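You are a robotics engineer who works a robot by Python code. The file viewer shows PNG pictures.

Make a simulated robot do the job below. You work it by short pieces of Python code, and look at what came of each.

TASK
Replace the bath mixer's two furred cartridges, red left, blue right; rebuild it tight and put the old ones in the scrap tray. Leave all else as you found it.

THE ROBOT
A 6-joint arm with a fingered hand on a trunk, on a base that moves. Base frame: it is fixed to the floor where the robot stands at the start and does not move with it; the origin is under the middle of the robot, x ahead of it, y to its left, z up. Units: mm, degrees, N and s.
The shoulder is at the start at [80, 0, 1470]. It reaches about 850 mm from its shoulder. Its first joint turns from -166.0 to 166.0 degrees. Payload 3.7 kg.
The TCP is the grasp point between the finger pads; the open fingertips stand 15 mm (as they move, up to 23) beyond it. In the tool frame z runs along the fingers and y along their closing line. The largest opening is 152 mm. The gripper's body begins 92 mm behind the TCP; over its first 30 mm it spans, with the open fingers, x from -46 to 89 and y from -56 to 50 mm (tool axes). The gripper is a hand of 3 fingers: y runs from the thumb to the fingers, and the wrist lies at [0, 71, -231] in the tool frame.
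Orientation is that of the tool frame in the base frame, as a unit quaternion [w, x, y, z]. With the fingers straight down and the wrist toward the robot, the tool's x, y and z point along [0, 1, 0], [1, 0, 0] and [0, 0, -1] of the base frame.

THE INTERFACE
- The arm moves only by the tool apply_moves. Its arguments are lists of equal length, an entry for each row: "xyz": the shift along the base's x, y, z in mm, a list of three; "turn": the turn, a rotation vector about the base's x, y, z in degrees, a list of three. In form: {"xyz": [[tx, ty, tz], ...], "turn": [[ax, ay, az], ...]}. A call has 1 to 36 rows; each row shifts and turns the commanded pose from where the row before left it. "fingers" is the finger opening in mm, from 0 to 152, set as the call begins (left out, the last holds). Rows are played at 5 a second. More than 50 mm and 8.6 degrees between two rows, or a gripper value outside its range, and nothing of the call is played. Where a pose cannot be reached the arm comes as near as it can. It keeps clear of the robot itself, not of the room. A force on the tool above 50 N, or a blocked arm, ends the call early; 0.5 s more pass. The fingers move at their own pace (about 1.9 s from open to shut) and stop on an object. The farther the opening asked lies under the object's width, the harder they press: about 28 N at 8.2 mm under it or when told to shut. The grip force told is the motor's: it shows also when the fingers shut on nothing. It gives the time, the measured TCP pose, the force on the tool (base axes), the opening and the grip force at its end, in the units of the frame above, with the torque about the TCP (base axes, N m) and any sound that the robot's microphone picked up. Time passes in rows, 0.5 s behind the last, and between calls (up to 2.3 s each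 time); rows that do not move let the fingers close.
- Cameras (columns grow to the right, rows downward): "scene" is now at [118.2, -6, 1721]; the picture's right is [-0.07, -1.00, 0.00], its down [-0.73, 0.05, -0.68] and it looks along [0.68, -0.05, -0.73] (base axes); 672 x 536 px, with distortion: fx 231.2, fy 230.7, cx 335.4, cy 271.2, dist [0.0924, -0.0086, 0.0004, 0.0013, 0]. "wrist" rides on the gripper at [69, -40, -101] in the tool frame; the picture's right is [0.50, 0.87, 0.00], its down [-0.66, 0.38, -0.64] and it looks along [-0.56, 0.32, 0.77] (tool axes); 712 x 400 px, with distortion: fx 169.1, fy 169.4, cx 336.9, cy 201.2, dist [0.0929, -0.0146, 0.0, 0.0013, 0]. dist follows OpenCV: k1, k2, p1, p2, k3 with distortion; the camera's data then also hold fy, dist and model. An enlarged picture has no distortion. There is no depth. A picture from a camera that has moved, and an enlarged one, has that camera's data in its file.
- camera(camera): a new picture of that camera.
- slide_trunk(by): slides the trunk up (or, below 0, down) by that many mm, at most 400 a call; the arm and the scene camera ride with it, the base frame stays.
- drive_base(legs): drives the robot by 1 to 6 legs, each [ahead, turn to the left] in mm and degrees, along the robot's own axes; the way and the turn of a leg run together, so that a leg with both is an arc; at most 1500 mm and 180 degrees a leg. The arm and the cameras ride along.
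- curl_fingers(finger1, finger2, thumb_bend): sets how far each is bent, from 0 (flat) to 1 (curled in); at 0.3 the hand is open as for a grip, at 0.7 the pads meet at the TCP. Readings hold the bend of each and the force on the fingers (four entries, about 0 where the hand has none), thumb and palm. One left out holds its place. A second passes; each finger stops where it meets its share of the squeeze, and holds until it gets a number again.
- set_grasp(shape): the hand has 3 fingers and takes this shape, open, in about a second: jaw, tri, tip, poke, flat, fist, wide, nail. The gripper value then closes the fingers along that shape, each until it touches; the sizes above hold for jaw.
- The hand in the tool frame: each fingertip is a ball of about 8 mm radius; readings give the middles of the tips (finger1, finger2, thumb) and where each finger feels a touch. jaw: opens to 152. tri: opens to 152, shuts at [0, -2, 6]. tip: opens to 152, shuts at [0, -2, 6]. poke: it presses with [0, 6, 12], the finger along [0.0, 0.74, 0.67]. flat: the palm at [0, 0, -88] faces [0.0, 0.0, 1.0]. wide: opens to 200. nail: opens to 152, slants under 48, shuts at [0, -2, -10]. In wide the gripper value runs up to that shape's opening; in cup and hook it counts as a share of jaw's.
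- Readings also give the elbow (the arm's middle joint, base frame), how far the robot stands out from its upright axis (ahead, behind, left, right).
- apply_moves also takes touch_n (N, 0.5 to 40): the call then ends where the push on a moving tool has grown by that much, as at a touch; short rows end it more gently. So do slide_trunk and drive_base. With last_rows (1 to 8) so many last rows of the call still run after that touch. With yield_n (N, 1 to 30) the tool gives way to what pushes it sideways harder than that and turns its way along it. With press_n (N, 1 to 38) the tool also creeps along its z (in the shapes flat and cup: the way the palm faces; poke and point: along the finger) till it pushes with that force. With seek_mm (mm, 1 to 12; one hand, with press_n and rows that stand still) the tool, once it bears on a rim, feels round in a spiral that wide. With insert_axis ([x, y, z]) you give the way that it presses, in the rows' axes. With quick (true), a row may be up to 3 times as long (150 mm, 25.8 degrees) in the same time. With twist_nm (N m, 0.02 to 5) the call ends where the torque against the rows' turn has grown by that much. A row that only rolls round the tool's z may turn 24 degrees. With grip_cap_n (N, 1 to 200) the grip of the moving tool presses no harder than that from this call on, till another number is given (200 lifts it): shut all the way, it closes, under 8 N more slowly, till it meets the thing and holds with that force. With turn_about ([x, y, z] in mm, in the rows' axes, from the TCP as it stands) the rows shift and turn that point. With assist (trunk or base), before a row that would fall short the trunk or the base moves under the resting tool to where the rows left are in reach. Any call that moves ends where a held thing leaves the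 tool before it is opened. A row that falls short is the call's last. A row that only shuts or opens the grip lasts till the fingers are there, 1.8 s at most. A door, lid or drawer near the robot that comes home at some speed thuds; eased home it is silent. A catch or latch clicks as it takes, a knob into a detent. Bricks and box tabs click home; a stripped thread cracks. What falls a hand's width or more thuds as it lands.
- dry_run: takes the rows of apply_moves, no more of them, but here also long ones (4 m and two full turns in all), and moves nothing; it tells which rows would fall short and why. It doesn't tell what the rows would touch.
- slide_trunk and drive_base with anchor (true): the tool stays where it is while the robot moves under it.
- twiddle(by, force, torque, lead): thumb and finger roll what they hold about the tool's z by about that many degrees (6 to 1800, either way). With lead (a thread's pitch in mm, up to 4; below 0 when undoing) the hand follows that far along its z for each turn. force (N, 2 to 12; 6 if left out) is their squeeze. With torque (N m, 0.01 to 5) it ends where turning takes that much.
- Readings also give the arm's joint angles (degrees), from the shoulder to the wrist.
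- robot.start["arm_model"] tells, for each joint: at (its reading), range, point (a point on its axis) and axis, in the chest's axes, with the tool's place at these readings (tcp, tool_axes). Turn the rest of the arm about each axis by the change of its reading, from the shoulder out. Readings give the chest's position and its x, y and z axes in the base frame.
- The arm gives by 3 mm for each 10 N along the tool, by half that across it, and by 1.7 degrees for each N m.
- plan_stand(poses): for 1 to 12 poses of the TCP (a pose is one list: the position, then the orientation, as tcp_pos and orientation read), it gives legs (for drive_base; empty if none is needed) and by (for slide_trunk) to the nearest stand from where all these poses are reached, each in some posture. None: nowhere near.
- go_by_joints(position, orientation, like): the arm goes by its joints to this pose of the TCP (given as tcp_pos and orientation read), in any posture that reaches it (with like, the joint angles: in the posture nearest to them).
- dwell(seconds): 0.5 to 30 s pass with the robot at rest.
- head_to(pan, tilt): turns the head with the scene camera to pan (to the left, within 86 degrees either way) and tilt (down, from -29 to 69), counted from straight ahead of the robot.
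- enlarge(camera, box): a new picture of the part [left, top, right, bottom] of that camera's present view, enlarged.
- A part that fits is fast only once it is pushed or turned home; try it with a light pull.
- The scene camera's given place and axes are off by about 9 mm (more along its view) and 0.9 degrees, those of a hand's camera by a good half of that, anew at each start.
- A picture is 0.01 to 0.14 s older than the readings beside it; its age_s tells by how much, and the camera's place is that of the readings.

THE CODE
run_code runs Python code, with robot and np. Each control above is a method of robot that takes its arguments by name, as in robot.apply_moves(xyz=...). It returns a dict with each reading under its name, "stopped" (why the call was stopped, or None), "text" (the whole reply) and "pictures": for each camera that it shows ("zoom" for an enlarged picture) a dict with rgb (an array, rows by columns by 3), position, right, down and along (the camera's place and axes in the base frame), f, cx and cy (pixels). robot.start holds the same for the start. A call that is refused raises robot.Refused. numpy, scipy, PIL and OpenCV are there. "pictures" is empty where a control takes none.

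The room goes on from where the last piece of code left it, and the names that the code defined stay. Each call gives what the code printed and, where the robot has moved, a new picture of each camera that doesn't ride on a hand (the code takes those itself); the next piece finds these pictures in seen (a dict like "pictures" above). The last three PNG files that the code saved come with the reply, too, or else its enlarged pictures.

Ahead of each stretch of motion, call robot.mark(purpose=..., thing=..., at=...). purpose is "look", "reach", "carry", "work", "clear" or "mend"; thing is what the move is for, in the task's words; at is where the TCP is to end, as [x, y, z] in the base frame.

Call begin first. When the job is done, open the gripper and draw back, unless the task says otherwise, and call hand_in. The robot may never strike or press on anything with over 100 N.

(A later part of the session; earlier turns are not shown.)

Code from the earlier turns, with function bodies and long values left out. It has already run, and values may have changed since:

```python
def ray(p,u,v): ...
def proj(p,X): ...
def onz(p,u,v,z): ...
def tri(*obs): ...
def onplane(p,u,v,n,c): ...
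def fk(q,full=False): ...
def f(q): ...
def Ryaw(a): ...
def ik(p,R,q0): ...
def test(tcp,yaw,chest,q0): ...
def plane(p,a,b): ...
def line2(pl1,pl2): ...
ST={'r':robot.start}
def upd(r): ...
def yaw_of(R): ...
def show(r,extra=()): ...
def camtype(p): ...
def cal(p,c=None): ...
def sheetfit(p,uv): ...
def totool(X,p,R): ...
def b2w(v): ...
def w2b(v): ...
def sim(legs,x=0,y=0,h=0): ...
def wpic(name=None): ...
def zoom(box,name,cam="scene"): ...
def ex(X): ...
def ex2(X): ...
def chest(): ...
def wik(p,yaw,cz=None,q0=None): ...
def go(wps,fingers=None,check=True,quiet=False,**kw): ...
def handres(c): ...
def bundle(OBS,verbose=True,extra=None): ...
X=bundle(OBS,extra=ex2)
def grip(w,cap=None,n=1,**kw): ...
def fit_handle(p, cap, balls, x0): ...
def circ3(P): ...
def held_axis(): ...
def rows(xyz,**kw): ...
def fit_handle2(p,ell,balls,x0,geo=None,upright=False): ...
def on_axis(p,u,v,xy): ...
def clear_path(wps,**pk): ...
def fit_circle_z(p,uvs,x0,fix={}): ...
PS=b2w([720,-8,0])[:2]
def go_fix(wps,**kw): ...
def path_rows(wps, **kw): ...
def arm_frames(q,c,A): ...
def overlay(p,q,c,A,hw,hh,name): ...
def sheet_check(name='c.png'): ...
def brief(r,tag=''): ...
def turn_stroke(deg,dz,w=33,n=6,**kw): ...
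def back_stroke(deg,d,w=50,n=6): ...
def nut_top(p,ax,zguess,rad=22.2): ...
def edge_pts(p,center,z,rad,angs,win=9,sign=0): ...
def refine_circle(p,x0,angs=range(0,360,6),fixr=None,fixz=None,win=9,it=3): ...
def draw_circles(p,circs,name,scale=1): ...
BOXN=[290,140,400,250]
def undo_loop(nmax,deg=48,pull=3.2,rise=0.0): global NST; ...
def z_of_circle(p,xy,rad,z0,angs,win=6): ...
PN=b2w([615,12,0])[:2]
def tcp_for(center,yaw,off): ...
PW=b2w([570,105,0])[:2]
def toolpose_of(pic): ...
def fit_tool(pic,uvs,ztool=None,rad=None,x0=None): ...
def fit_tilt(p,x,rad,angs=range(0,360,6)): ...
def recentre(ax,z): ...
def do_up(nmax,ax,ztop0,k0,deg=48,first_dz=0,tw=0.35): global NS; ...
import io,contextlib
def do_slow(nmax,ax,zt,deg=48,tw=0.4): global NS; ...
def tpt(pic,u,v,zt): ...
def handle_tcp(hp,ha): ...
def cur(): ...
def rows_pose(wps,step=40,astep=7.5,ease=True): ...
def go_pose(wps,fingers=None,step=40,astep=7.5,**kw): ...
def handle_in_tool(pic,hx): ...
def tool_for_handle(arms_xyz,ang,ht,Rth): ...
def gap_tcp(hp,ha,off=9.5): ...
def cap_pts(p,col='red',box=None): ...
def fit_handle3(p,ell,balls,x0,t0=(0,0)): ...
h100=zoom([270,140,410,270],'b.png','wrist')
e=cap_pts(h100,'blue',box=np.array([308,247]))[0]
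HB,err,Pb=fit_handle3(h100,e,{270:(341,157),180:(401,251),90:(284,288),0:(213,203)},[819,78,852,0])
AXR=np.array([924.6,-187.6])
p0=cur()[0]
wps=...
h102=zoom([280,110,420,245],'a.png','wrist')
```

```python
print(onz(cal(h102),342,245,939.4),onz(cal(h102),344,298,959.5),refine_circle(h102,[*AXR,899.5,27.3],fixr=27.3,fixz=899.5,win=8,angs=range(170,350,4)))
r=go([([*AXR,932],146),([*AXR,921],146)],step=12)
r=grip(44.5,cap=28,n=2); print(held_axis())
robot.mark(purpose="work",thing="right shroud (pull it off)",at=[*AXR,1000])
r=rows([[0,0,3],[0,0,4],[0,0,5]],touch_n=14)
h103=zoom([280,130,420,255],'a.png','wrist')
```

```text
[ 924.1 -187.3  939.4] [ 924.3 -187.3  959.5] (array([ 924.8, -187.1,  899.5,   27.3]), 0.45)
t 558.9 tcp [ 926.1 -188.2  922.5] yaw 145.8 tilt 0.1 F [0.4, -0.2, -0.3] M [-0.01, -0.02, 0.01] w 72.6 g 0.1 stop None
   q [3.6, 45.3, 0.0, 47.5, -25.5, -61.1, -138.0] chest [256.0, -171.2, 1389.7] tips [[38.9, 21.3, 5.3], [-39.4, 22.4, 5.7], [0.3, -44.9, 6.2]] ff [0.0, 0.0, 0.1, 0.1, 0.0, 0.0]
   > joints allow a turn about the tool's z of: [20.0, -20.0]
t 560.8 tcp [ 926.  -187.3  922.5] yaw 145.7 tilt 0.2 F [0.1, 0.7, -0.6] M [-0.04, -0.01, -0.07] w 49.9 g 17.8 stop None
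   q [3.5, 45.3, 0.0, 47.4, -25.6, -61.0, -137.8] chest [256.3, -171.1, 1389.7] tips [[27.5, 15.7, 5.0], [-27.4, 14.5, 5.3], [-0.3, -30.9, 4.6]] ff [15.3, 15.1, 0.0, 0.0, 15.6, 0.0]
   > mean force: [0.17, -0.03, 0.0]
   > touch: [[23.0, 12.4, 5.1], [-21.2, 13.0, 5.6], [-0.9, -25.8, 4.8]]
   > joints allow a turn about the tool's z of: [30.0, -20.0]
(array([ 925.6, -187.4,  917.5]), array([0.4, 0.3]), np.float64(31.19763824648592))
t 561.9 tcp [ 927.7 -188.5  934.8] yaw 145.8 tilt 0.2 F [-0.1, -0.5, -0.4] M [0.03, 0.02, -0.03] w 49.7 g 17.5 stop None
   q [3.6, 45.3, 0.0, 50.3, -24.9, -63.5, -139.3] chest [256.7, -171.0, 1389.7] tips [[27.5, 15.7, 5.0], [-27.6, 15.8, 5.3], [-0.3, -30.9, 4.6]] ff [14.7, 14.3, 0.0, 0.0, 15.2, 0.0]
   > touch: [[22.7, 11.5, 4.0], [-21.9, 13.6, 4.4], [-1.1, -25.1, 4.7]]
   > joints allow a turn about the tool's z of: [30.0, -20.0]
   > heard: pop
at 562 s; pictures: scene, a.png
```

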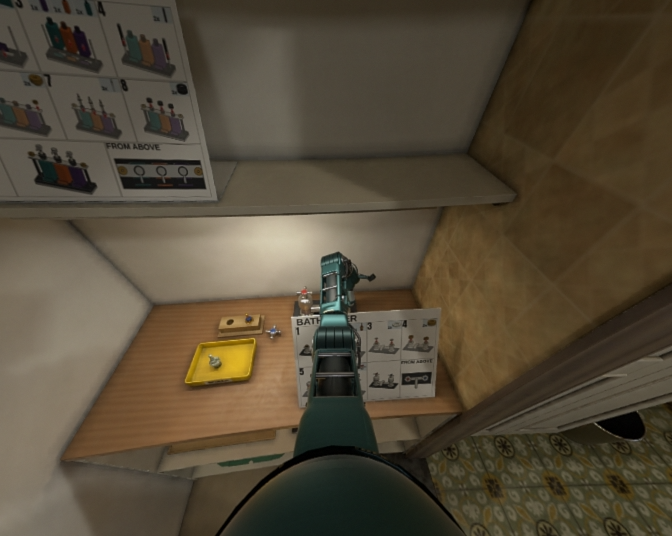

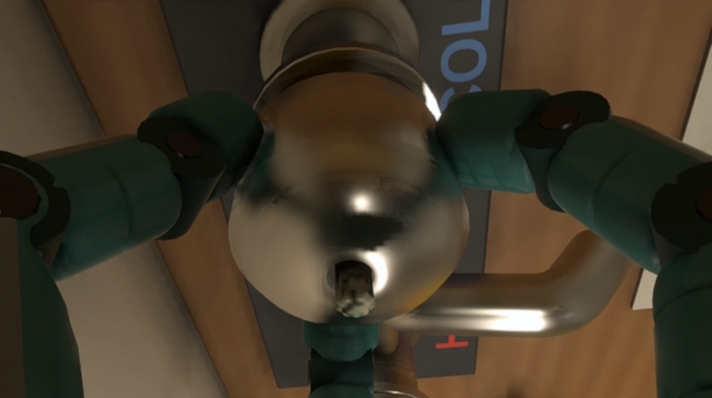

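```python
robot.mark(purpose="carry",thing="right shroud (park it on the bench)",at=[*PS,852])
wps=[([*AXR,960],146),([*AXR,995],146),([*b2w([870,-170,0])[:2],1016],156),([*b2w([820,-25,0])[:2],1000],174),([*b2w([730,-5,0])[:2],935],185),([*PS,865],185)]
clear_path(wps)
r=go(wps,step=36)
r=rows([[0,0,-3]]*7,touch_n=2.5)
SR=held_axis()[0].copy(); print(SR)
s16=zoom([326,282,362,318],'a.png')
```

```text
max ik err 0.0 min clearance 61.0 74.0 q end [ -30.3   14.4    0.    89.3  -20.4  -69.1 -148.2]
t 565.7 tcp [715.9  63.  865.1] yaw -175.1 tilt 0.5 F [-0.6, 0.6, -0.8] M [-0.01, 0.02, 0.01] w 49.4 g 17.3 stop None
   q [-30.2, 14.2, 0.0, 89.4, -20.2, -69.4, -148.3] chest [256.0, -171.1, 1389.7] tips [[27.1, 15.3, 4.2], [-27.0, 14.2, 5.3], [-0.3, -30.9, 4.6]] ff [13.8, 13.7, 0.0, 0.0, 14.4, 0.0]
   > touch: [[21.7, 12.1, 4.7], [-21.7, 12.5, 4.8], [-1.6, -26.7, 5.4]]
   > joints allow a turn about the tool's z of: [90.0, -20.0]
t 567.7 tcp [713.9  64.3 850.5] yaw -175.1 tilt 0.3 F [1.1, -0.3, -0.5] M [0.01, -0.03, -0.02] w 49.4 g 17.3 stop stopped in row 7: the force on the tool changed by as much as was asked; the commanded pose now lies on the row's line, as far along as the tool got
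   q [-30.3, 14.1, 0.0, 86.4, -20.8, -66.3, -146.9] chest [256.0, -171.0, 1389.7] tips [[27.1, 15.3, 4.2], [-27.0, 14.2, 5.3], [-0.3, -30.9, 4.6]] ff [13.9, 14.4, 0.0, 0.1, 14.9, 0.1]
   > touch: [[22.4, 11.9, 5.7], [-21.9, 13.2, 5.4], [0.0, -26.6, 4.3]]
   > joints allow a turn about the tool's z of: [110.0, -20.0]
   > stopped in row 7: the force on the tool changed by as much as was asked; the commanded pose now lies on the row's line, as far along as the tool got
[714.   64.  845.8]
at 568 s; pictures: scene, a.png
```

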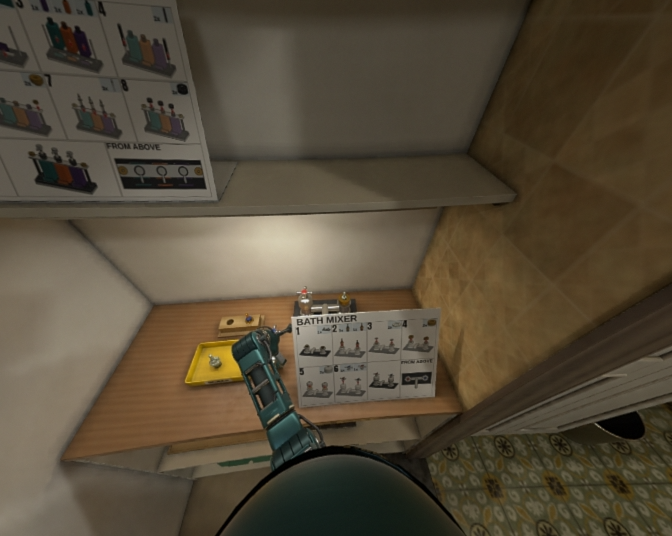

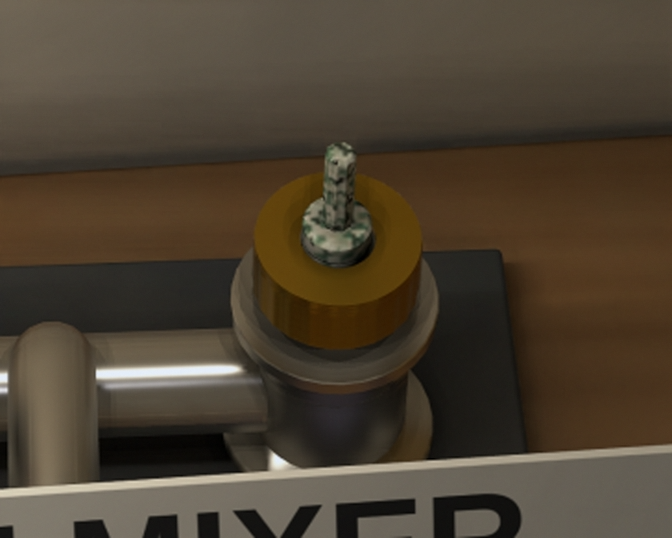

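```python
p0=cur()[0]
robot.mark(purpose="clear",thing="right shroud",at=[p0[0],p0[1],900])
r=rows([[0,0,0],[0,0,4],[0,0,12]],fingers=66,quiet=True)
robot.mark(purpose="reach",thing="right nut",at=[*AXR,922.5])
wps=[([p0[0],p0[1],905],185),([*b2w([790,-15,0])[:2],985],174),([*b2w([860,-150,0])[:2],1010],152),([*AXR,990],128),([*AXR,945],121.5)]
clear_path(wps)
r=go(wps,fingers=60)
h104=zoom([280,110,420,245],'a.png','wrist'); print(refine_circle(h104,[*AXR,925.5,22],fixr=22,win=10))
r=go([([*AXR,932],121.5),([*AXR,922.5],121.5)],step=12)
robot.mark(purpose="work",thing="right nut (unscrew it)",at=[*AXR,931])
NSR=0
r=turn_stroke(48,0.3,n=8,twist_nm=1.2); NSR+=1
h105=zoom(BOXN,'b.png','wrist'); sheet_check('c.png')
```

```text
max ik err 0.0 min clearance 82.0 86.0 q end [   1.4   52.2    0.    38.3  -36.5  -73.  -112.2]
t 573.3 tcp [ 924.3 -187.1  942.9] yaw 121.7 tilt 0.2 F [0.7, -0.1, -0.3] M [0.0, 0.02, 0.02] w 59.5 g 0.0 stop None
   q [1.5, 52.2, 0.0, 37.8, -36.6, -72.5, -112.3] chest [256.1, -171.1, 1389.7] tips [[33.8, 19.1, 5.4], [-33.2, 18.6, 6.0], [0.1, -37.4, 5.6]] ff [0.0, 0.0, 0.0, 0.0, 0.1, 0.0]
   > joints allow a turn about the tool's z of: [10.0, -50.0]
(array([ 925.2, -185.6,  928. ,   22. ]), 0.72)
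t 575.2 tcp [ 924.2 -187.   922.4] yaw 121.2 tilt 0.4 F [-0.8, -0.3, -0.5] M [0.01, -0.02, 0.02] w 59.5 g 0.1 stop None
   q [1.4, 53.4, 0.0, 30.6, -38.2, -67.8, -107.6] chest [256.0, -171.1, 1389.7] tips [[33.8, 19.1, 5.4], [-33.2, 18.6, 6.0], [0.1, -37.4, 5.6]] ff [0.1, 0.0, 0.1, 0.0, 0.0, 0.0]
   > joints allow a turn about the tool's z of: [0.0, -50.0]
turn t 577.9 [ 926.  -188.   921.5] yaw 169.4 F [-2.6, -1.9, 0.1] Mz -0.05 w 42.1 g 28.2 ax [ 926.4 -188.4  916.9] c [ 0.3 -0.4]
at 578 s; pictures: scene, a.png, b.png, c.png
```

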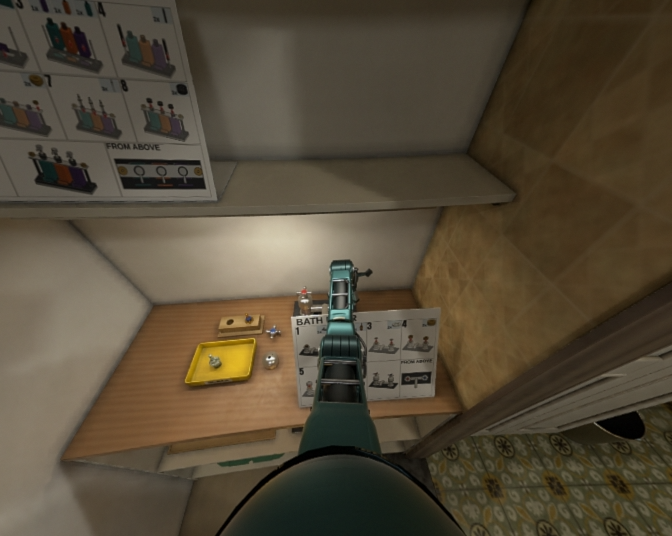

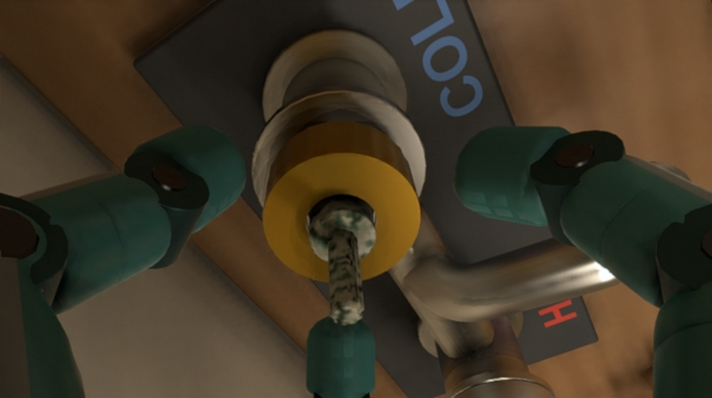

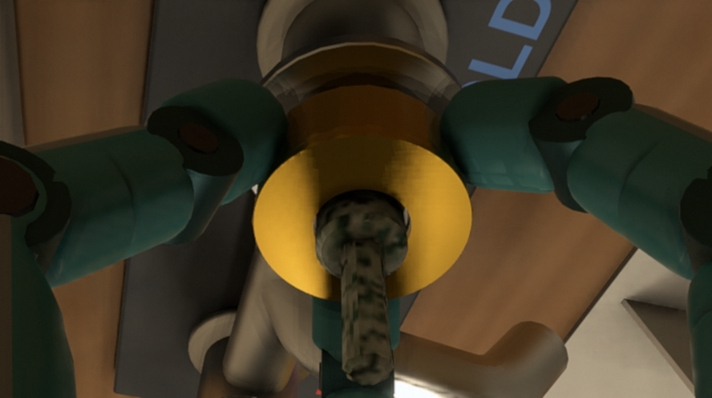

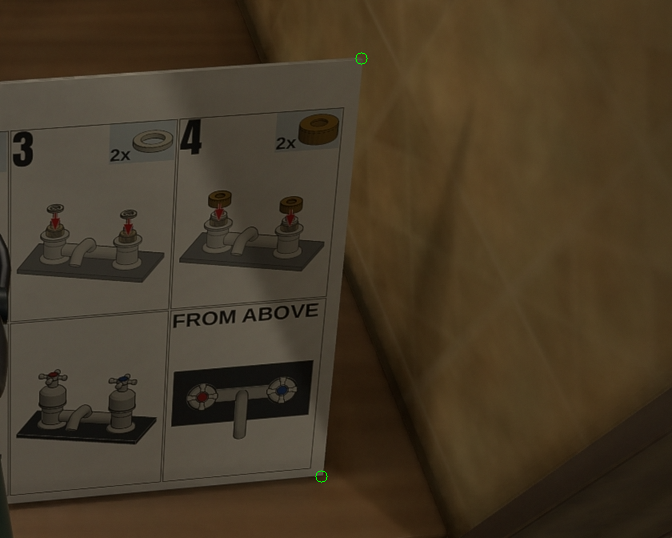

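```python
AXR=np.array([925.0,-187.6])
def undo_n(n,ax):
    global NSR
    for i in range(n):
        zt=925.3+0.267*NSR-3.0
        p=cur()[0]; d=np.r_[ax-p[:2],zt-p[2]]; d=np.where(np.abs(d)>1.0,0.5*d,0*d)
        back_stroke(-48,d)
        r=turn_stroke(48,0.4,twist_nm=0.6); NSR+=1
        if r['stopped'] or 'heard' in r['text']: break
    return r
def quiet(f,*a,**k):
    buf=io.StringIO()
    with contextlib.redirect_stdout(buf): r=f(*a,**k)
    print('\n'.join(l for l in buf.getvalue().splitlines() if l.startswith('turn') or 'stopped' in l or 'heard' in l)); return r
r=quiet(undo_n,14,AXR); print(NSR)
h106=zoom(BOXN,'a.png','wrist'); print(refine_circle(h106,[*AXR,929,22],fixr=22,win=12))
```

```text
turn t 582.9 [ 925.8 -188.   921.7] yaw 169.4 F [-0.8, -0.4, -0.7] Mz -0.05 w 39.0 g 20.5 ax [ 925.2 -188.8  916.4] c [0.9 0.5]
turn t 588.3 [ 924.8 -187.6  924.2] yaw 169.1 F [-0.2, -0.4, -2.7] Mz -0.03 w 40.4 g 25.4 ax [ 925.3 -187.8  919.1] c [ 0.2 -0.5]
turn t 593.4 [ 925.8 -187.   923.6] yaw 169.4 F [-3.0, -0.5, 0.1] Mz -0.07 w 40.3 g 24.5 ax [ 926.  -187.7  918. ] c [ 0.7 -0.3]
turn t 598.7 [ 925.3 -189.7  925. ] yaw 169.3 F [-1.7, -2.3, -0.2] Mz -0.03 w 40.0 g 24.2 ax [ 925.4 -189.1  920. ] c [-0.6  0. ]
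turn t 603.3 [ 924.1 -187.1  925. ] yaw 169.3 F [-2.4, -2.6, 0.4] Mz -0.01 w 39.5 g 22.1 ax [ 924.9 -188.1  919.3] c [ 0.8 -1. ]
turn t 608.6 [ 924.5 -186.9  924.6] yaw 169.3 F [-1.9, -0.3, -2.4] Mz -0.04 w 40.9 g 26.3 ax [ 925.  -187.5  919.8] c [ 0.5 -0.6]
turn t 613.2 [ 925.7 -187.   925.7] yaw 169.4 F [-2.9, -2.1, -0.3] Mz -0.05 w 42.0 g 27.9 ax [ 927.  -187.3  920.8] c [ 0.  -1.3]
turn t 618.1 [ 925.8 -186.1  925.6] yaw 169.3 F [-2.6, -0.5, -0.6] Mz 0.01 w 40.1 g 24.4 ax [ 926.6 -186.6  920.7] c [ 0.3 -0.9]
turn t 623.1 [ 925.5 -187.4  925.8] yaw 169.6 F [-4.0, -0.3, -1.3] Mz -0.05 w 41.9 g 28.3 ax [ 925.5 -188.3  920.3] c [ 0.8 -0.1]
turn t 628.2 [ 925.5 -186.9  927.6] yaw 169.1 F [-2.8, -0.9, 0.3] Mz -0.04 w 39.6 g 23.2 ax [ 926.4 -187.8  922.2] c [ 0.7 -1. ]
turn t 633.0 [ 923.7 -185.3  926.2] yaw 169.3 F [-1.1, -0.2, 0.1] Mz -0.05 w 42.0 g 27.9 ax [ 924.5 -185.3  921.1] c [-0.1 -0.7]
turn t 638.1 [ 926.7 -187.9  927.8] yaw 169.6 F [-3.2, 0.8, 0.2] Mz -0.05 w 39.1 g 18.4 ax [ 926.5 -187.6  922.1] c [-0.3  0.2]
turn t 643.6 [ 925.2 -188.4  926.5] yaw 169.1 F [-1.1, -2.1, -1.0] Mz 0.0 w 42.1 g 28.0 ax [ 925.2 -188.2  921.6] c [-0.2  0.1]
turn t 649.1 [ 926.1 -187.2  927.9] yaw 169.3 F [1.2, 0.4, -2.3] Mz -0.01 w 38.8 g 13.6 ax [ 925.2 -186.5  921.6] c [-0.5  1.1]
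15
(array([ 924.7, -186.7,  930.5,   22. ]), 0.91)
at 649 s; pictures: scene, a.png
```

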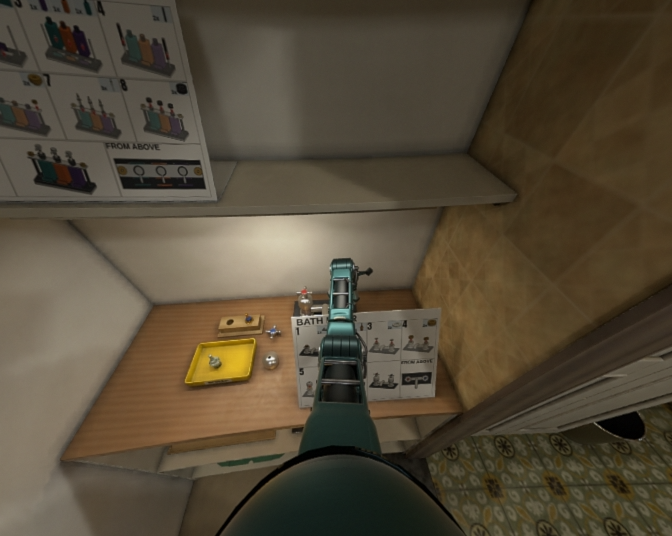

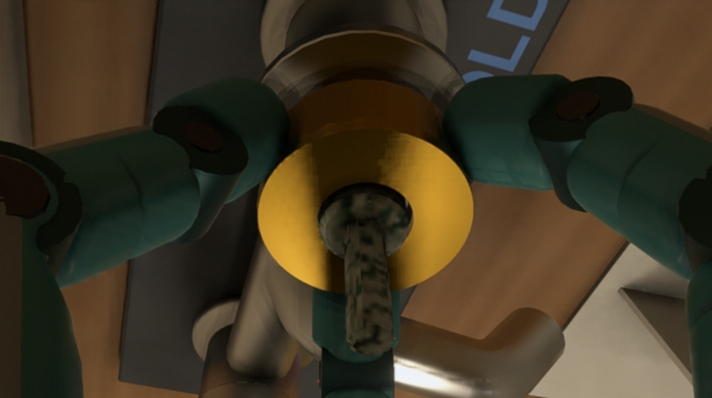

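```python
r=quiet(undo_n,14,AXR); print(NSR)
for i in range(5):
    zt=925.3+0.267*min(NSR,31)-3.0
    p=cur()[0]; d=np.r_[AXR-p[:2],zt-p[2]]; d=np.where(np.abs(d)>1.0,0.5*d,0*d)
    if i>0: d[2]-=3.5
    back_stroke(-48,d); z0=cur()[0][2]
    r=turn_stroke(48,4.5); NSR+=1
    if r['wrist_force'][2]>-2.5 and cur()[0][2]>z0+2.5: break
print(NSR)
h107=zoom(BOXN,'a.png','wrist'); print(refine_circle(h107,[*AXR,cur()[0][2]+2,22],fixr=22,win=12))
```

```text
turn t 654.0 [ 925.  -188.6  928.5] yaw 169.3 F [-1.2, -0.1, 0.1] Mz -0.02 w 39.7 g 24.3 ax [ 925.2 -187.5  923.8] c [-1.1  0. ]
turn t 659.3 [ 925.5 -188.3  928.8] yaw 169.5 F [-0.2, -1.3, 0.8] Mz -0.04 w 39.6 g 18.4 ax [ 925.2 -187.7  923.5] c [-0.5  0.4]
turn t 664.0 [ 925.2 -188.3  926.7] yaw 169.1 F [-0.1, -0.6, -0.5] Mz -0.06 w 41.0 g 28.3 ax [ 926.  -188.2  921.5] c [-0.3 -0.7]
turn t 669.9 [ 924.8 -187.7  924.9] yaw 169.4 F [-2.5, -0.6, 0.4] Mz -0.02 w 39.9 g 24.3 ax [ 925.4 -187.5  919.3] c [-0.3 -0.6]
turn t 675.3 [ 925.5 -186.8  926.8] yaw 169.1 F [-0.5, -1.2, 0.0] Mz -0.04 w 39.5 g 22.1 ax [ 924.3 -187.2  921.6] c [0.6 1.1]
turn t 680.6 [ 924.9 -187.8  927.5] yaw 169.3 F [-2.7, -2.3, 0.8] Mz -0.06 w 41.5 g 28.2 ax [ 925.6 -188.1  922.5] c [ 0.2 -0.8]
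turn t 685.6 [ 926.4 -188.1  928. ] yaw 169.3 F [0.8, -3.3, -0.5] Mz -0.01 w 38.2 g 18.9 ax [ 926.3 -187.5  922.7] c [-0.6  0.2]
turn t 691.1 [ 926.6 -188.1  930. ] yaw 169.7 F [1.3, -2.6, 0.6] Mz -0.02 w 40.4 g 24.4 ax [ 926.6 -186.9  925.2] c [-1.1  0.2]
turn t 696.1 [ 924.5 -188.5  927.8] yaw 169.1 F [0.7, -2.4, 0.5] Mz -0.04 w 40.6 g 26.3 ax [ 925.6 -187.8  923.2] c [-0.9 -0.9]
turn t 701.3 [ 925.1 -188.1  931. ] yaw 169.3 F [-0.3, -3.0, -0.9] Mz -0.07 w 40.6 g 26.4 ax [ 925.  -187.6  925.5] c [-0.5  0.2]
turn t 706.1 [ 923.4 -187.8  929.2] yaw 169.3 F [0.2, -2.1, 1.1] Mz -0.03 w 41.6 g 28.6 ax [ 924.7 -188.1  924.4] c [ 0.1 -1.3]
turn t 711.8 [ 925.7 -189.   930.8] yaw 169.0 F [1.5, -0.9, -1.7] Mz -0.01 w 39.2 g 20.3 ax [ 925.8 -189.1  924.9] c [ 0.1 -0.1]
turn t 717.1 [ 925.4 -188.8  931.2] yaw 169.6 F [-0.2, -2.8, 0.7] Mz -0.03 w 39.1 g 22.4 ax [ 925.  -189.1  925.4] c [0.3 0.4]
turn t 722.4 [ 924.4 -187.7  930.5] yaw 169.4 F [-0.9, -4.4, 0.2] Mz -0.05 w 40.0 g 23.9 ax [ 924.7 -187.9  925.7] c [ 0.1 -0.3]
29
back t 725.2 [ 925.4 -185.5  930.6] yaw 121.6 F [-0.2, -0.6, -0.1] Mz 0.0 w 49.6 g 0.1 ax [ 925.1 -185.6  924.3] c [0.3 0.1]
turn t 727.8 [ 925.2 -187.4  931.2] yaw 169.6 F [-1.2, -2.3, -7.5] Mz -0.04 w 41.0 g 26.9 ax [ 926.7 -187.6  926.5] c [-0.1 -1.6]
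back t 730.9 [ 924.6 -185.9  931. ] yaw 121.2 F [0.7, 1.0, 0.2] Mz 0.02 w 49.5 g 0.1 ax [ 924.9 -186.4  925.2] c [ 0.  -0.6]
turn t 733.6 [ 924.6 -187.6  931.8] yaw 169.4 F [-1.2, -3.5, -9.3] Mz -0.06 w 39.3 g 21.7 ax [ 926.1 -188.2  926.2] c [ 0.3 -1.6]
back t 736.9 [ 925.  -186.2  932.3] yaw 121.3 F [-0.4, -0.3, -0.8] Mz -0.01 w 49.2 g 0.0 ax [ 925.8 -185.1  926.4] c [-1.2  0.5]
turn t 739.4 [ 924.4 -186.5  935.7] yaw 169.4 F [-0.1, -0.7, -0.7] Mz 0.04 w 40.3 g 26.4 ax [ 926.  -186.7  930.3] c [-0.1 -1.6]
32
(array([ 924.9, -184.9,  940.5,   22. ]), 0.89)
at 739 s; pictures: scene, a.png
```

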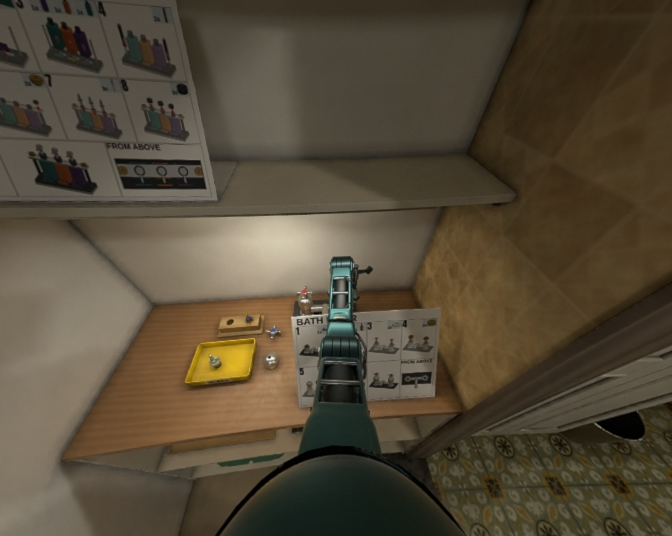

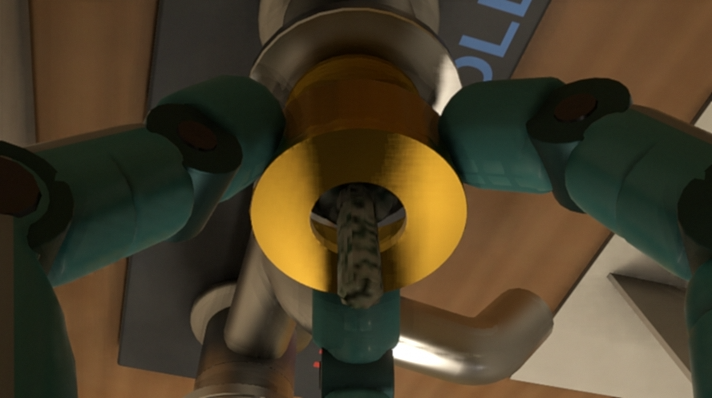

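```python
robot.mark(purpose="carry",thing="right nut (park it on the bench)",at=[*PN,846])
T=tcp_for(AXR,167,held_axis()[1])
wps=[([*T,960],167),([*T,992],164),([*b2w([865,-165,0])[:2],1012],168),([*b2w([815,-20,0])[:2],1000],180),([*b2w([700,12,0])[:2],950],192),([*PN,895],195),([*PN,858],195)]
clear_path(wps)
r=go(wps,step=36)
r=rows([[0,0,-3]]*6,touch_n=2.5)
NR=held_axis()[0].copy(); print(NR)
s17=zoom([332,288,356,314],'a.png')
p0=cur()[0]
robot.mark(purpose="clear",thing="right nut",at=[p0[0],p0[1],930])
r=rows([[0,0,0],[0,0,4],[0,0,12]],fingers=56,quiet=True)
h108=zoom([290,120,410,235],'b.png','wrist'); xN,q=refine_circle(h108,[*NR[:2],847,22],fixr=22,win=12); print(xN,q)
```

```text
max ik err 0.0 min clearance 55.0 77.0 q end [ -41.4    0.6    0.   105.5  -20.8  -71.8 -148. ]
t 743.7 tcp [610.5  73.2 858.3] yaw -165.2 tilt 0.5 F [0.5, -0.6, -1.1] M [0.02, -0.01, -0.04] w 40.3 g 26.3 stop None
   q [-41.2, 0.6, 0.0, 105.5, -20.5, -71.7, -147.8] chest [256.5, -170.5, 1390.4] tips [[21.9, 13.7, 4.7], [-22.7, 12.7, 5.4], [0.0, -26.0, 5.4]] ff [21.8, 23.4, 0.0, 0.0, 25.1, 0.0]
   > touch: [[19.3, 10.0, 5.0], [-18.8, 11.3, 4.9], [-1.1, -22.9, 5.0]]
   > joints allow a turn about the tool's z of: [80.0, -20.0]
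t 745.5 tcp [610.4  74.8 846.5] yaw -165.2 tilt 0.4 F [0.6, 0.9, 0.6] M [0.0, -0.03, 0.01] w 41.0 g 26.6 stop stopped in row 6: the force on the tool changed by as much as was asked; the commanded pose now lies on the row's line, as far along as the tool got
   q [-41.4, 0.3, 0.0, 103.1, -21.0, -69.1, -146.5] chest [256.9, -170.2, 1390.4] tips [[21.9, 13.7, 4.7], [-22.7, 12.7, 5.4], [0.0, -26.0, 5.4]] ff [22.7, 23.5, 0.1, 0.1, 26.8, 0.0]
   > touch: [[19.1, 9.6, 4.5], [-18.8, 12.2, 5.2], [-0.6, -23.2, 6.0]]
   > joints allow a turn about the tool's z of: [80.0, -20.0]
   > stopped in row 6: the force on the tool changed by as much as was asked; the commanded pose now lies on the row's line, as far along as the tool got
[610.4  74.9 841.3]
[612.1  76.4 847.   22. ] 0.86
at 747 s; pictures: scene, a.png, b.png
```

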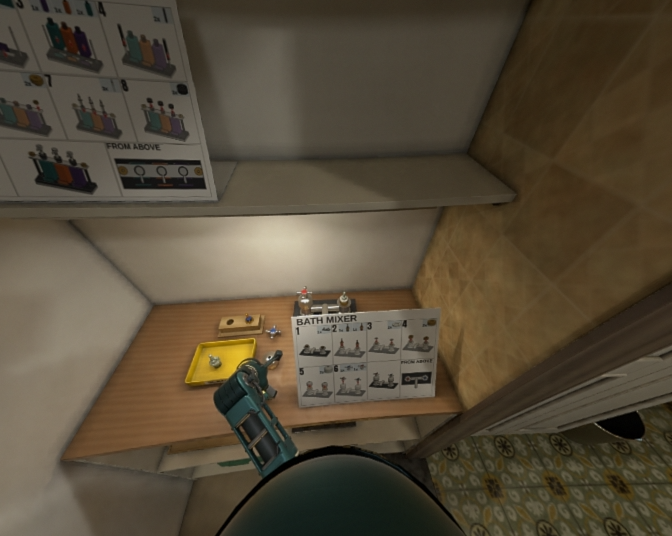

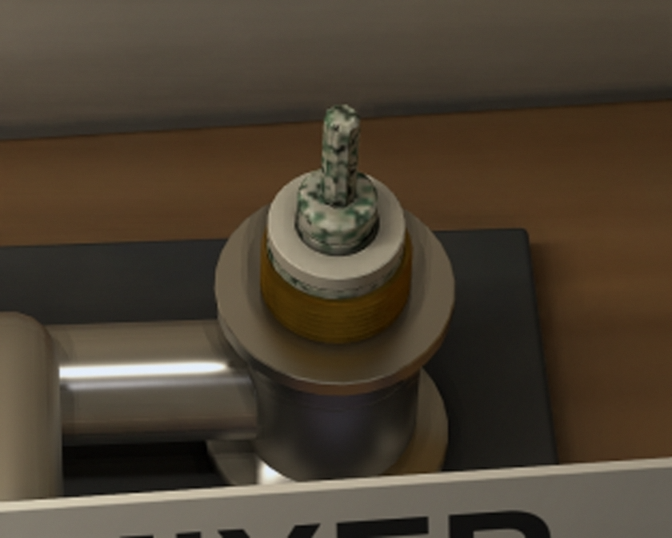

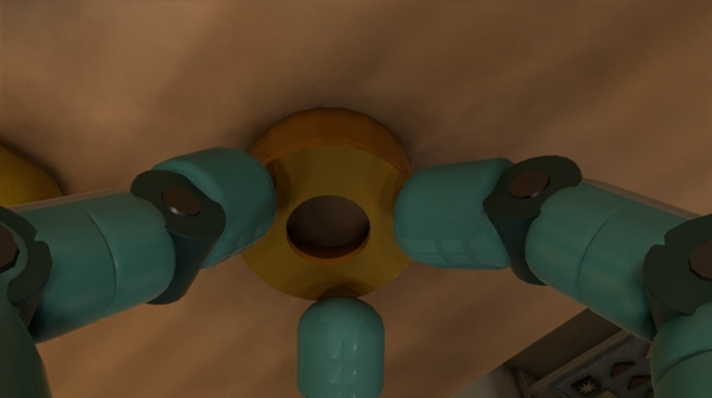

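```python
r=robot.camera(camera='wrist')
print(r['text'][:1800])
from PIL import Image
Image.fromarray(r['pictures']['wrist']['rgb']).resize((1424,800)).save('w.png')
print(PN,PS,PW)
print({k:np.round(v,1) for k,v in X.items()})
```

```text
taken
[610.8  73. ] [717.2  63.5] [556.8 161.1]
{'lowtray': array([567.6,  95.2, 421.7]), 'orange': array([621.7, 129.7, 432.8]), 'labTR': array([654.4, 170.6, 858.1]), 'labBR': array([648.1, 169.9, 845.1]), 'labTL': array([643.5, 248.1, 863.4]), 'labBL': array([639.1, 247.8, 847.1]), 'benchFL': array([477.1, 539.3, 830.1]), 'benchBL': array([953.9, 585.9, 830.1]), 'notch': array([534.5, 260.1,  90. ]), 'foot': array([769.2, -30. , 832.9]), 'redtop': array([848.3, 241.3, 913.5]), 'bluetop': array([855.2, 171.4, 913.5]), 'blkFL': array([819.6, 272.8, 868.9]), 'blkFR': array([833.1, 133.7, 868.9]), 'blkBR': array([882.9, 139.4, 868.8]), 'rbFR': array([821.3, 122.8, 832.7]), 'rbBR': array([900.1, 131. , 832.8]), 'redcap': array([914.4, -38.9, 973.5]), 'bluecap': array([ 923.8, -188.2,  973.6]), 'rL': array([912.6, -13.5, 965.9]), 'rR': array([916. , -62.8, 967.1]), 'rB': array([938.9, -36.6, 966.1]), 'rF': array([889.8, -40. , 966.5]), 'bL': array([ 924.3, -163.4,  964.3]), 'bR': array([ 927.2, -213.3,  964.5]), 'bB': array([ 947.2, -186.2,  967.7]), 'bF': array([ 902. , -189.8,  963.2]), 'shTL': array([ 728.8,  -35.4, 1092.8]), 'shTR': array([ 769.3, -453.5, 1092.8]), 'shBL': array([578.1, -50.4, 831.8]), 'shBR': array([ 619. , -467.8,  831.7]), 'plBL': array([969.3,  19.9, 839.8])}
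at 747 s; pictures: w.png
```

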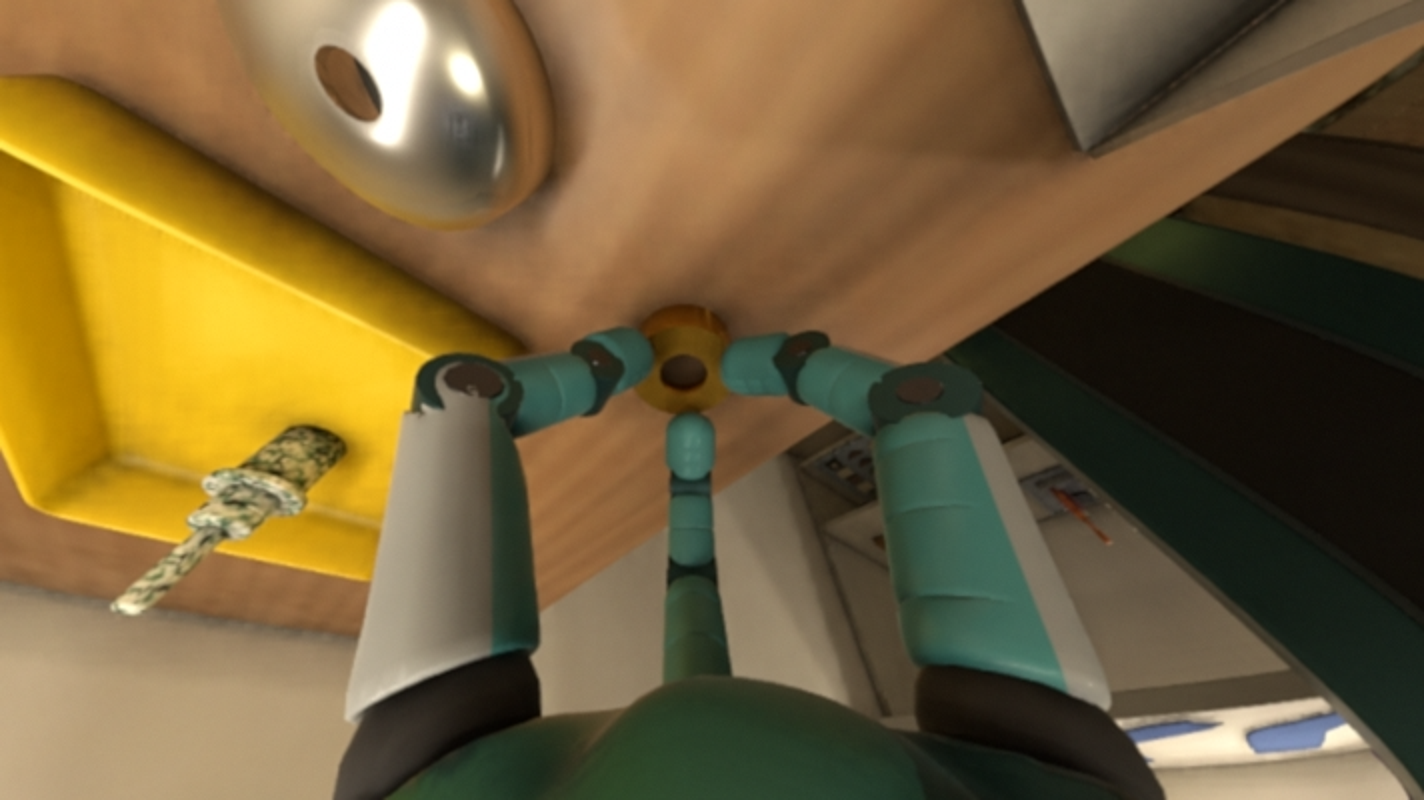

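```python
show(ST['r'])
print(ST['r']['text'])
z=zoom([290,120,400,230],'z.png','wrist')
```

```text
t 747.4 tcp [611.1  73.5 860.7] yaw -165.2 tilt 0.5 F [-0.5, 0.1, 1.0] M [0.0, 0.01, 0.03] w 52.1 g 0.1 stop None
   q [-41.3, 0.7, 0.0, 106.0, -20.5, -72.3, -147.9] chest [256.7, -170.4, 1390.4] tips [[28.0, 15.9, 5.9], [-26.8, 15.2, 4.5], [0.1, -33.9, 6.2]] ff [0.0, 0.1, 0.0, 0.1, 0.1, 0.0]
   > joints allow a turn about the tool's z of: [70.0, -20.0]
t: 747.4
tcp_pos: [611.1, 73.5, 860.7]
orientation: [-0.002, 0.792, -0.61, -0.004]
wrist_force: [-0.5, 0.1, 1.0]
moment: [0.0, 0.01, 0.03]
gripper_width: 52.1
grip_force: 0.1
shape: tip
bend: [0.58, 0.58, 0.56]
finger forces: [0.0, 0.1, 0.0, 0.1, 0.1, 0.0]
fingertips: [[28.0, 15.9, 5.9], [-26.8, 15.2, 4.5], [0.1, -33.9, 6.2]]
joint angles: [-41.3, 0.7, 0.0, 106.0, -20.5, -72.3, -147.9]
elbow: [360.8, -133.5, 1048.0]
joints allow a turn about the tool's z of: [70.0, -20.0]
trunk travel left (down, up): [-751.0, 89.0]
robot x, y, heading: [254.5, -171.4, 5.1]
stands out: [451.0, 268.0, 304.0, 304.0]
chest position: [256.7, -170.4, 1390.4]
chest axes: [[0.9959, 0.0904, 0.0], [-0.0904, 0.9959, 0.0], [0.0, 0.0, 1.0]]
head pan, tilt: [-3.9, 46.9]
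at 747 s; pictures: z.png
```

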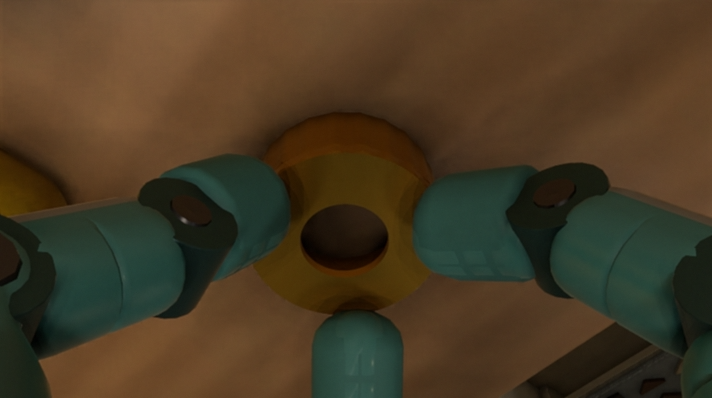

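```python
c=cal(z)
# nut's hole on its top face
for zz in (846,848,850):
    print(zz,[np.round(onz(c,u,v,zz),1) for u,v in [(301,237),(388,237),(345,204),(345,270)]])
wps=[((615,70,900),193),(b2w([680,12,945]),182)]
clear_path(wps)
wps2=[(b2w([815,-20,1000]),165),(b2w([865,-165,1010]),150),(np.r_[AXR,985],144)]
st=(np.array(b2w([680,12,945])),Ryaw(182))
clear_path(wps2,start=st)
print(b2w([680,12,945]))
```

```text
846 [array([619.2,  82.9, 846. ]), array([605.4,  69. , 846. ]), array([618.5,  69.9, 846. ]), array([605.4,  82.4, 846. ])]
848 [array([620.1,  81.8, 848. ]), array([606.6,  68.2, 848. ]), array([619.4,  69. , 848. ]), array([606.6,  81.4, 848. ])]
850 [array([621. ,  80.8, 850. ]), array([607.7,  67.4, 850. ]), array([620.3,  68.2, 850. ]), array([607.7,  80.3, 850. ])]
max ik err 0.0 min clearance 185.0 237.0 q end [ -36.6   14.4    0.   107.2  -24.3  -88.9 -146.9]
max ik err 0.0 min clearance 84.0 87.0 q end [   3.3   46.1    0.    59.5  -24.3  -73.6 -142. ]
[675.4  79.5 945. ]
at 747 s; pictures: none, as the robot has not moved
```

```python
NUTP=np.array([612.3,75.6])
robot.mark(purpose='clear',thing='right nut',at=[675,79.5,945])
go([((613,73.5,895),194),(b2w([680,12,945]),182)],step=35)
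robot.mark(purpose='reach',thing='right washer',at=[float(AXR[0]),float(AXR[1]),913.2])
show(robot.set_grasp(shape='nail'))
go([(b2w([815,-20,1000]),165),(b2w([865,-165,1010]),150),(np.r_[AXR,975],144)],fingers=44)
p=wpic('w.png')
z=zoom([290,110,400,220],'z.png','wrist')
```

```text
t 748.9 tcp [674.2  78.7 944.8] yaw -177.9 tilt 0.3 F [-0.4, 0.1, -0.7] M [0.01, 0.0, 0.01] w 56.2 g 0.0 stop None
   q [-36.6, 14.3, 0.0, 107.6, -24.3, -89.3, -147.2] chest [256.7, -170.3, 1390.4] tips [[31.7, 17.8, 7.1], [-31.8, 17.3, 5.7], [0.7, -37.3, 5.6]] ff [0.1, 0.0, 0.0, 0.0, 0.0, 0.0]
   > joints allow a turn about the tool's z of: [50.0, -20.0]
t 749.8 tcp [673.8  78.5 944.5] yaw -177.9 tilt 0.3 F [0.1, -0.4, 0.1] M [-0.01, 0.01, -0.03] w 144.6 g 0.2 stop None
   q [-36.6, 14.2, 0.0, 107.6, -24.4, -89.1, -147.2] chest [256.7, -170.4, 1390.4] tips [[72.7, 41.5, 5.4], [-70.8, 42.1, 5.4], [-0.6, -84.1, 6.9]] ff [0.0, 0.1, 0.0, 0.0, 0.0, 0.0]
t 753.0 tcp [ 926.5 -187.2  974.8] yaw 143.9 tilt 0.1 F [0.3, 0.2, 0.7] M [0.01, 0.01, 0.02] w 42.5 g 0.0 stop None
   q [3.3, 46.3, 0.0, 57.0, -24.4, -71.4, -140.8] chest [256.8, -170.4, 1390.4] tips [[26.3, 14.3, -9.3], [-26.2, 14.2, -9.7], [0.3, -30.0, -9.9]] ff [0.1, 0.0, 0.1, 0.0, 0.1, 0.0]
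   > joints allow a turn about the tool's z of: [40.0, -20.0]
at 753 s; pictures: scene, w.png, z.png
```

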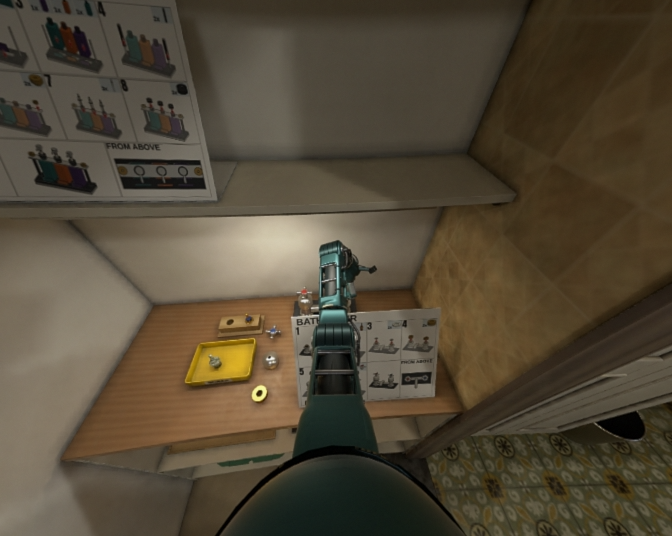

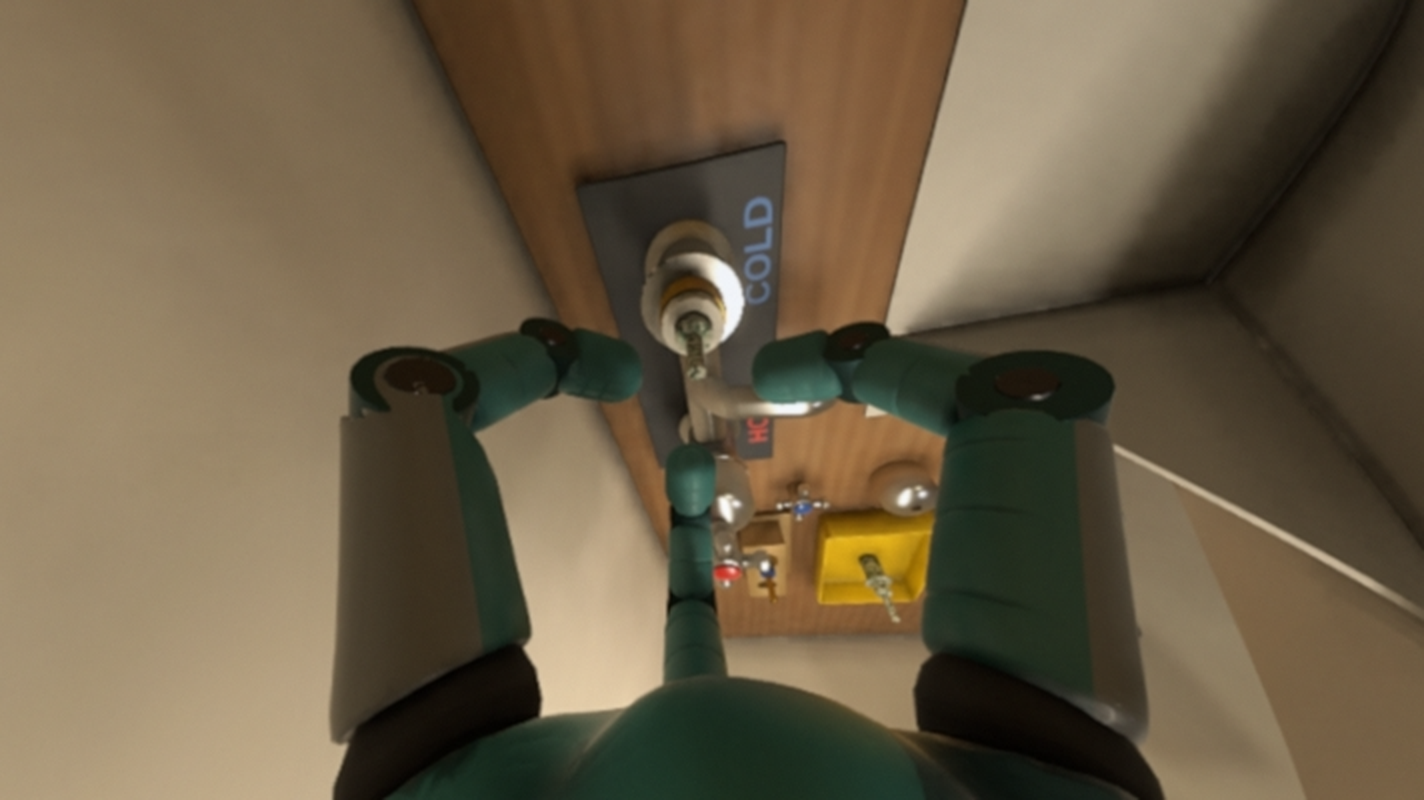

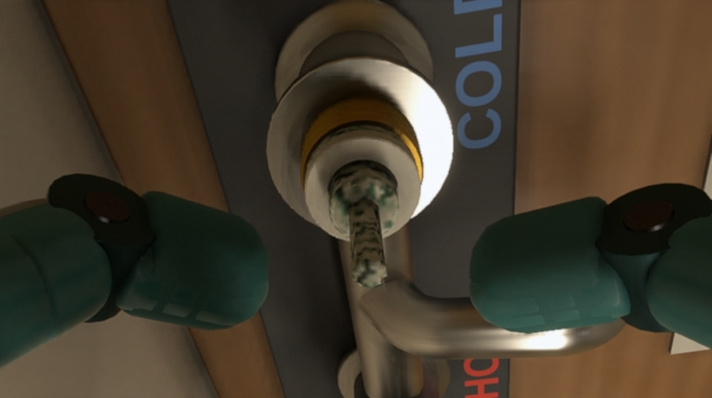

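```python
z=zoom([315,120,385,190],'z0.png','wrist')
c=cal(z)
a,qa=refine_circle(z,[AXR[0],AXR[1],899,29],angs=range(0,360,6),fixz=899,win=14); print('body flange',a,qa)
b,qb=refine_circle(z,[a[0],a[1],923,15],fixz=923,win=12); print('washer',b,qb)
draw_circles(z,[a,b],'z.png',2)
print(held_axis())
```

```text
body flange [ 925.  -186.1  899.    27.7] 0.77
washer [ 925.  -186.2  923.    15.6] 0.76
(array([ 926.5, -187.3,  984.4]), array([ 0.1, -0.1]), np.float64(29.911322246607103))
at 753 s; pictures: z0.png, z.png
```

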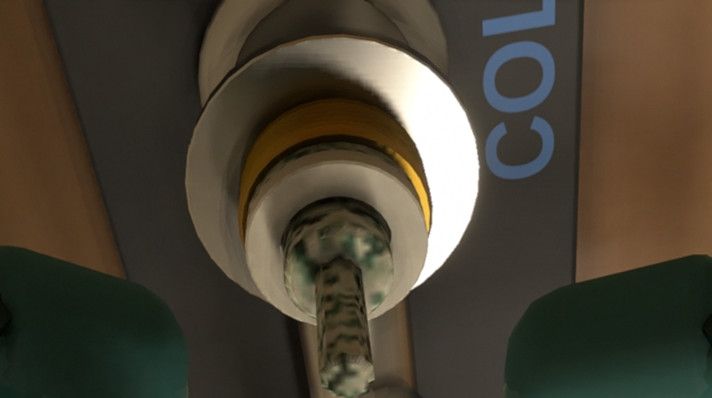

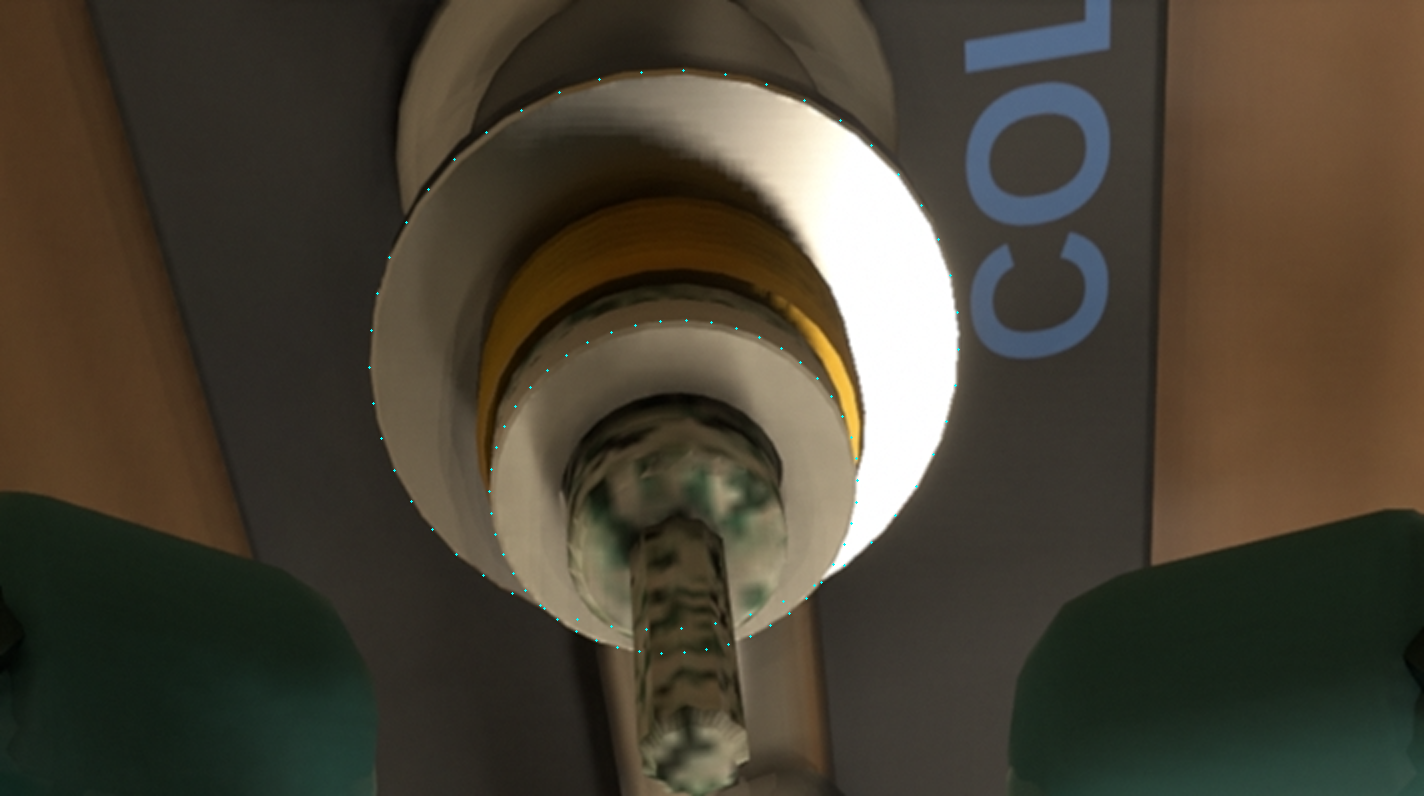

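```python
wps=[((925,-187.0,950),144),((925,-187.0,913.2),144)]
clear_path(wps)
go(wps,step=14,touch_n=4)
z=zoom([290,130,400,240],'z.png','wrist')
print(held_axis())
```

```text
max ik err 0.0 min clearance 51.0 71.0 q end [   3.3   46.     0.    44.   -27.3  -59.6 -134.6]
t 756.0 tcp [ 922.5 -186.6  914. ] yaw 143.9 tilt 0.3 F [-0.4, -0.8, -0.8] M [-0.02, -0.01, 0.01] w 42.5 g 0.0 stop None
   q [3.3, 45.6, 0.0, 45.0, -27.1, -60.0, -134.7] chest [256.8, -170.4, 1390.4] tips [[26.3, 14.3, -9.3], [-26.2, 14.2, -9.7], [0.3, -30.0, -9.9]] ff [0.0, 0.0, 0.0, 0.0, 0.0, 0.0]
   > joints allow a turn about the tool's z of: [20.0, -20.0]
(array([ 922.5, -186.7,  923.6]), array([ 0.1, -0.1]), np.float64(29.911322246607103))
at 756 s; pictures: scene, z.png
```

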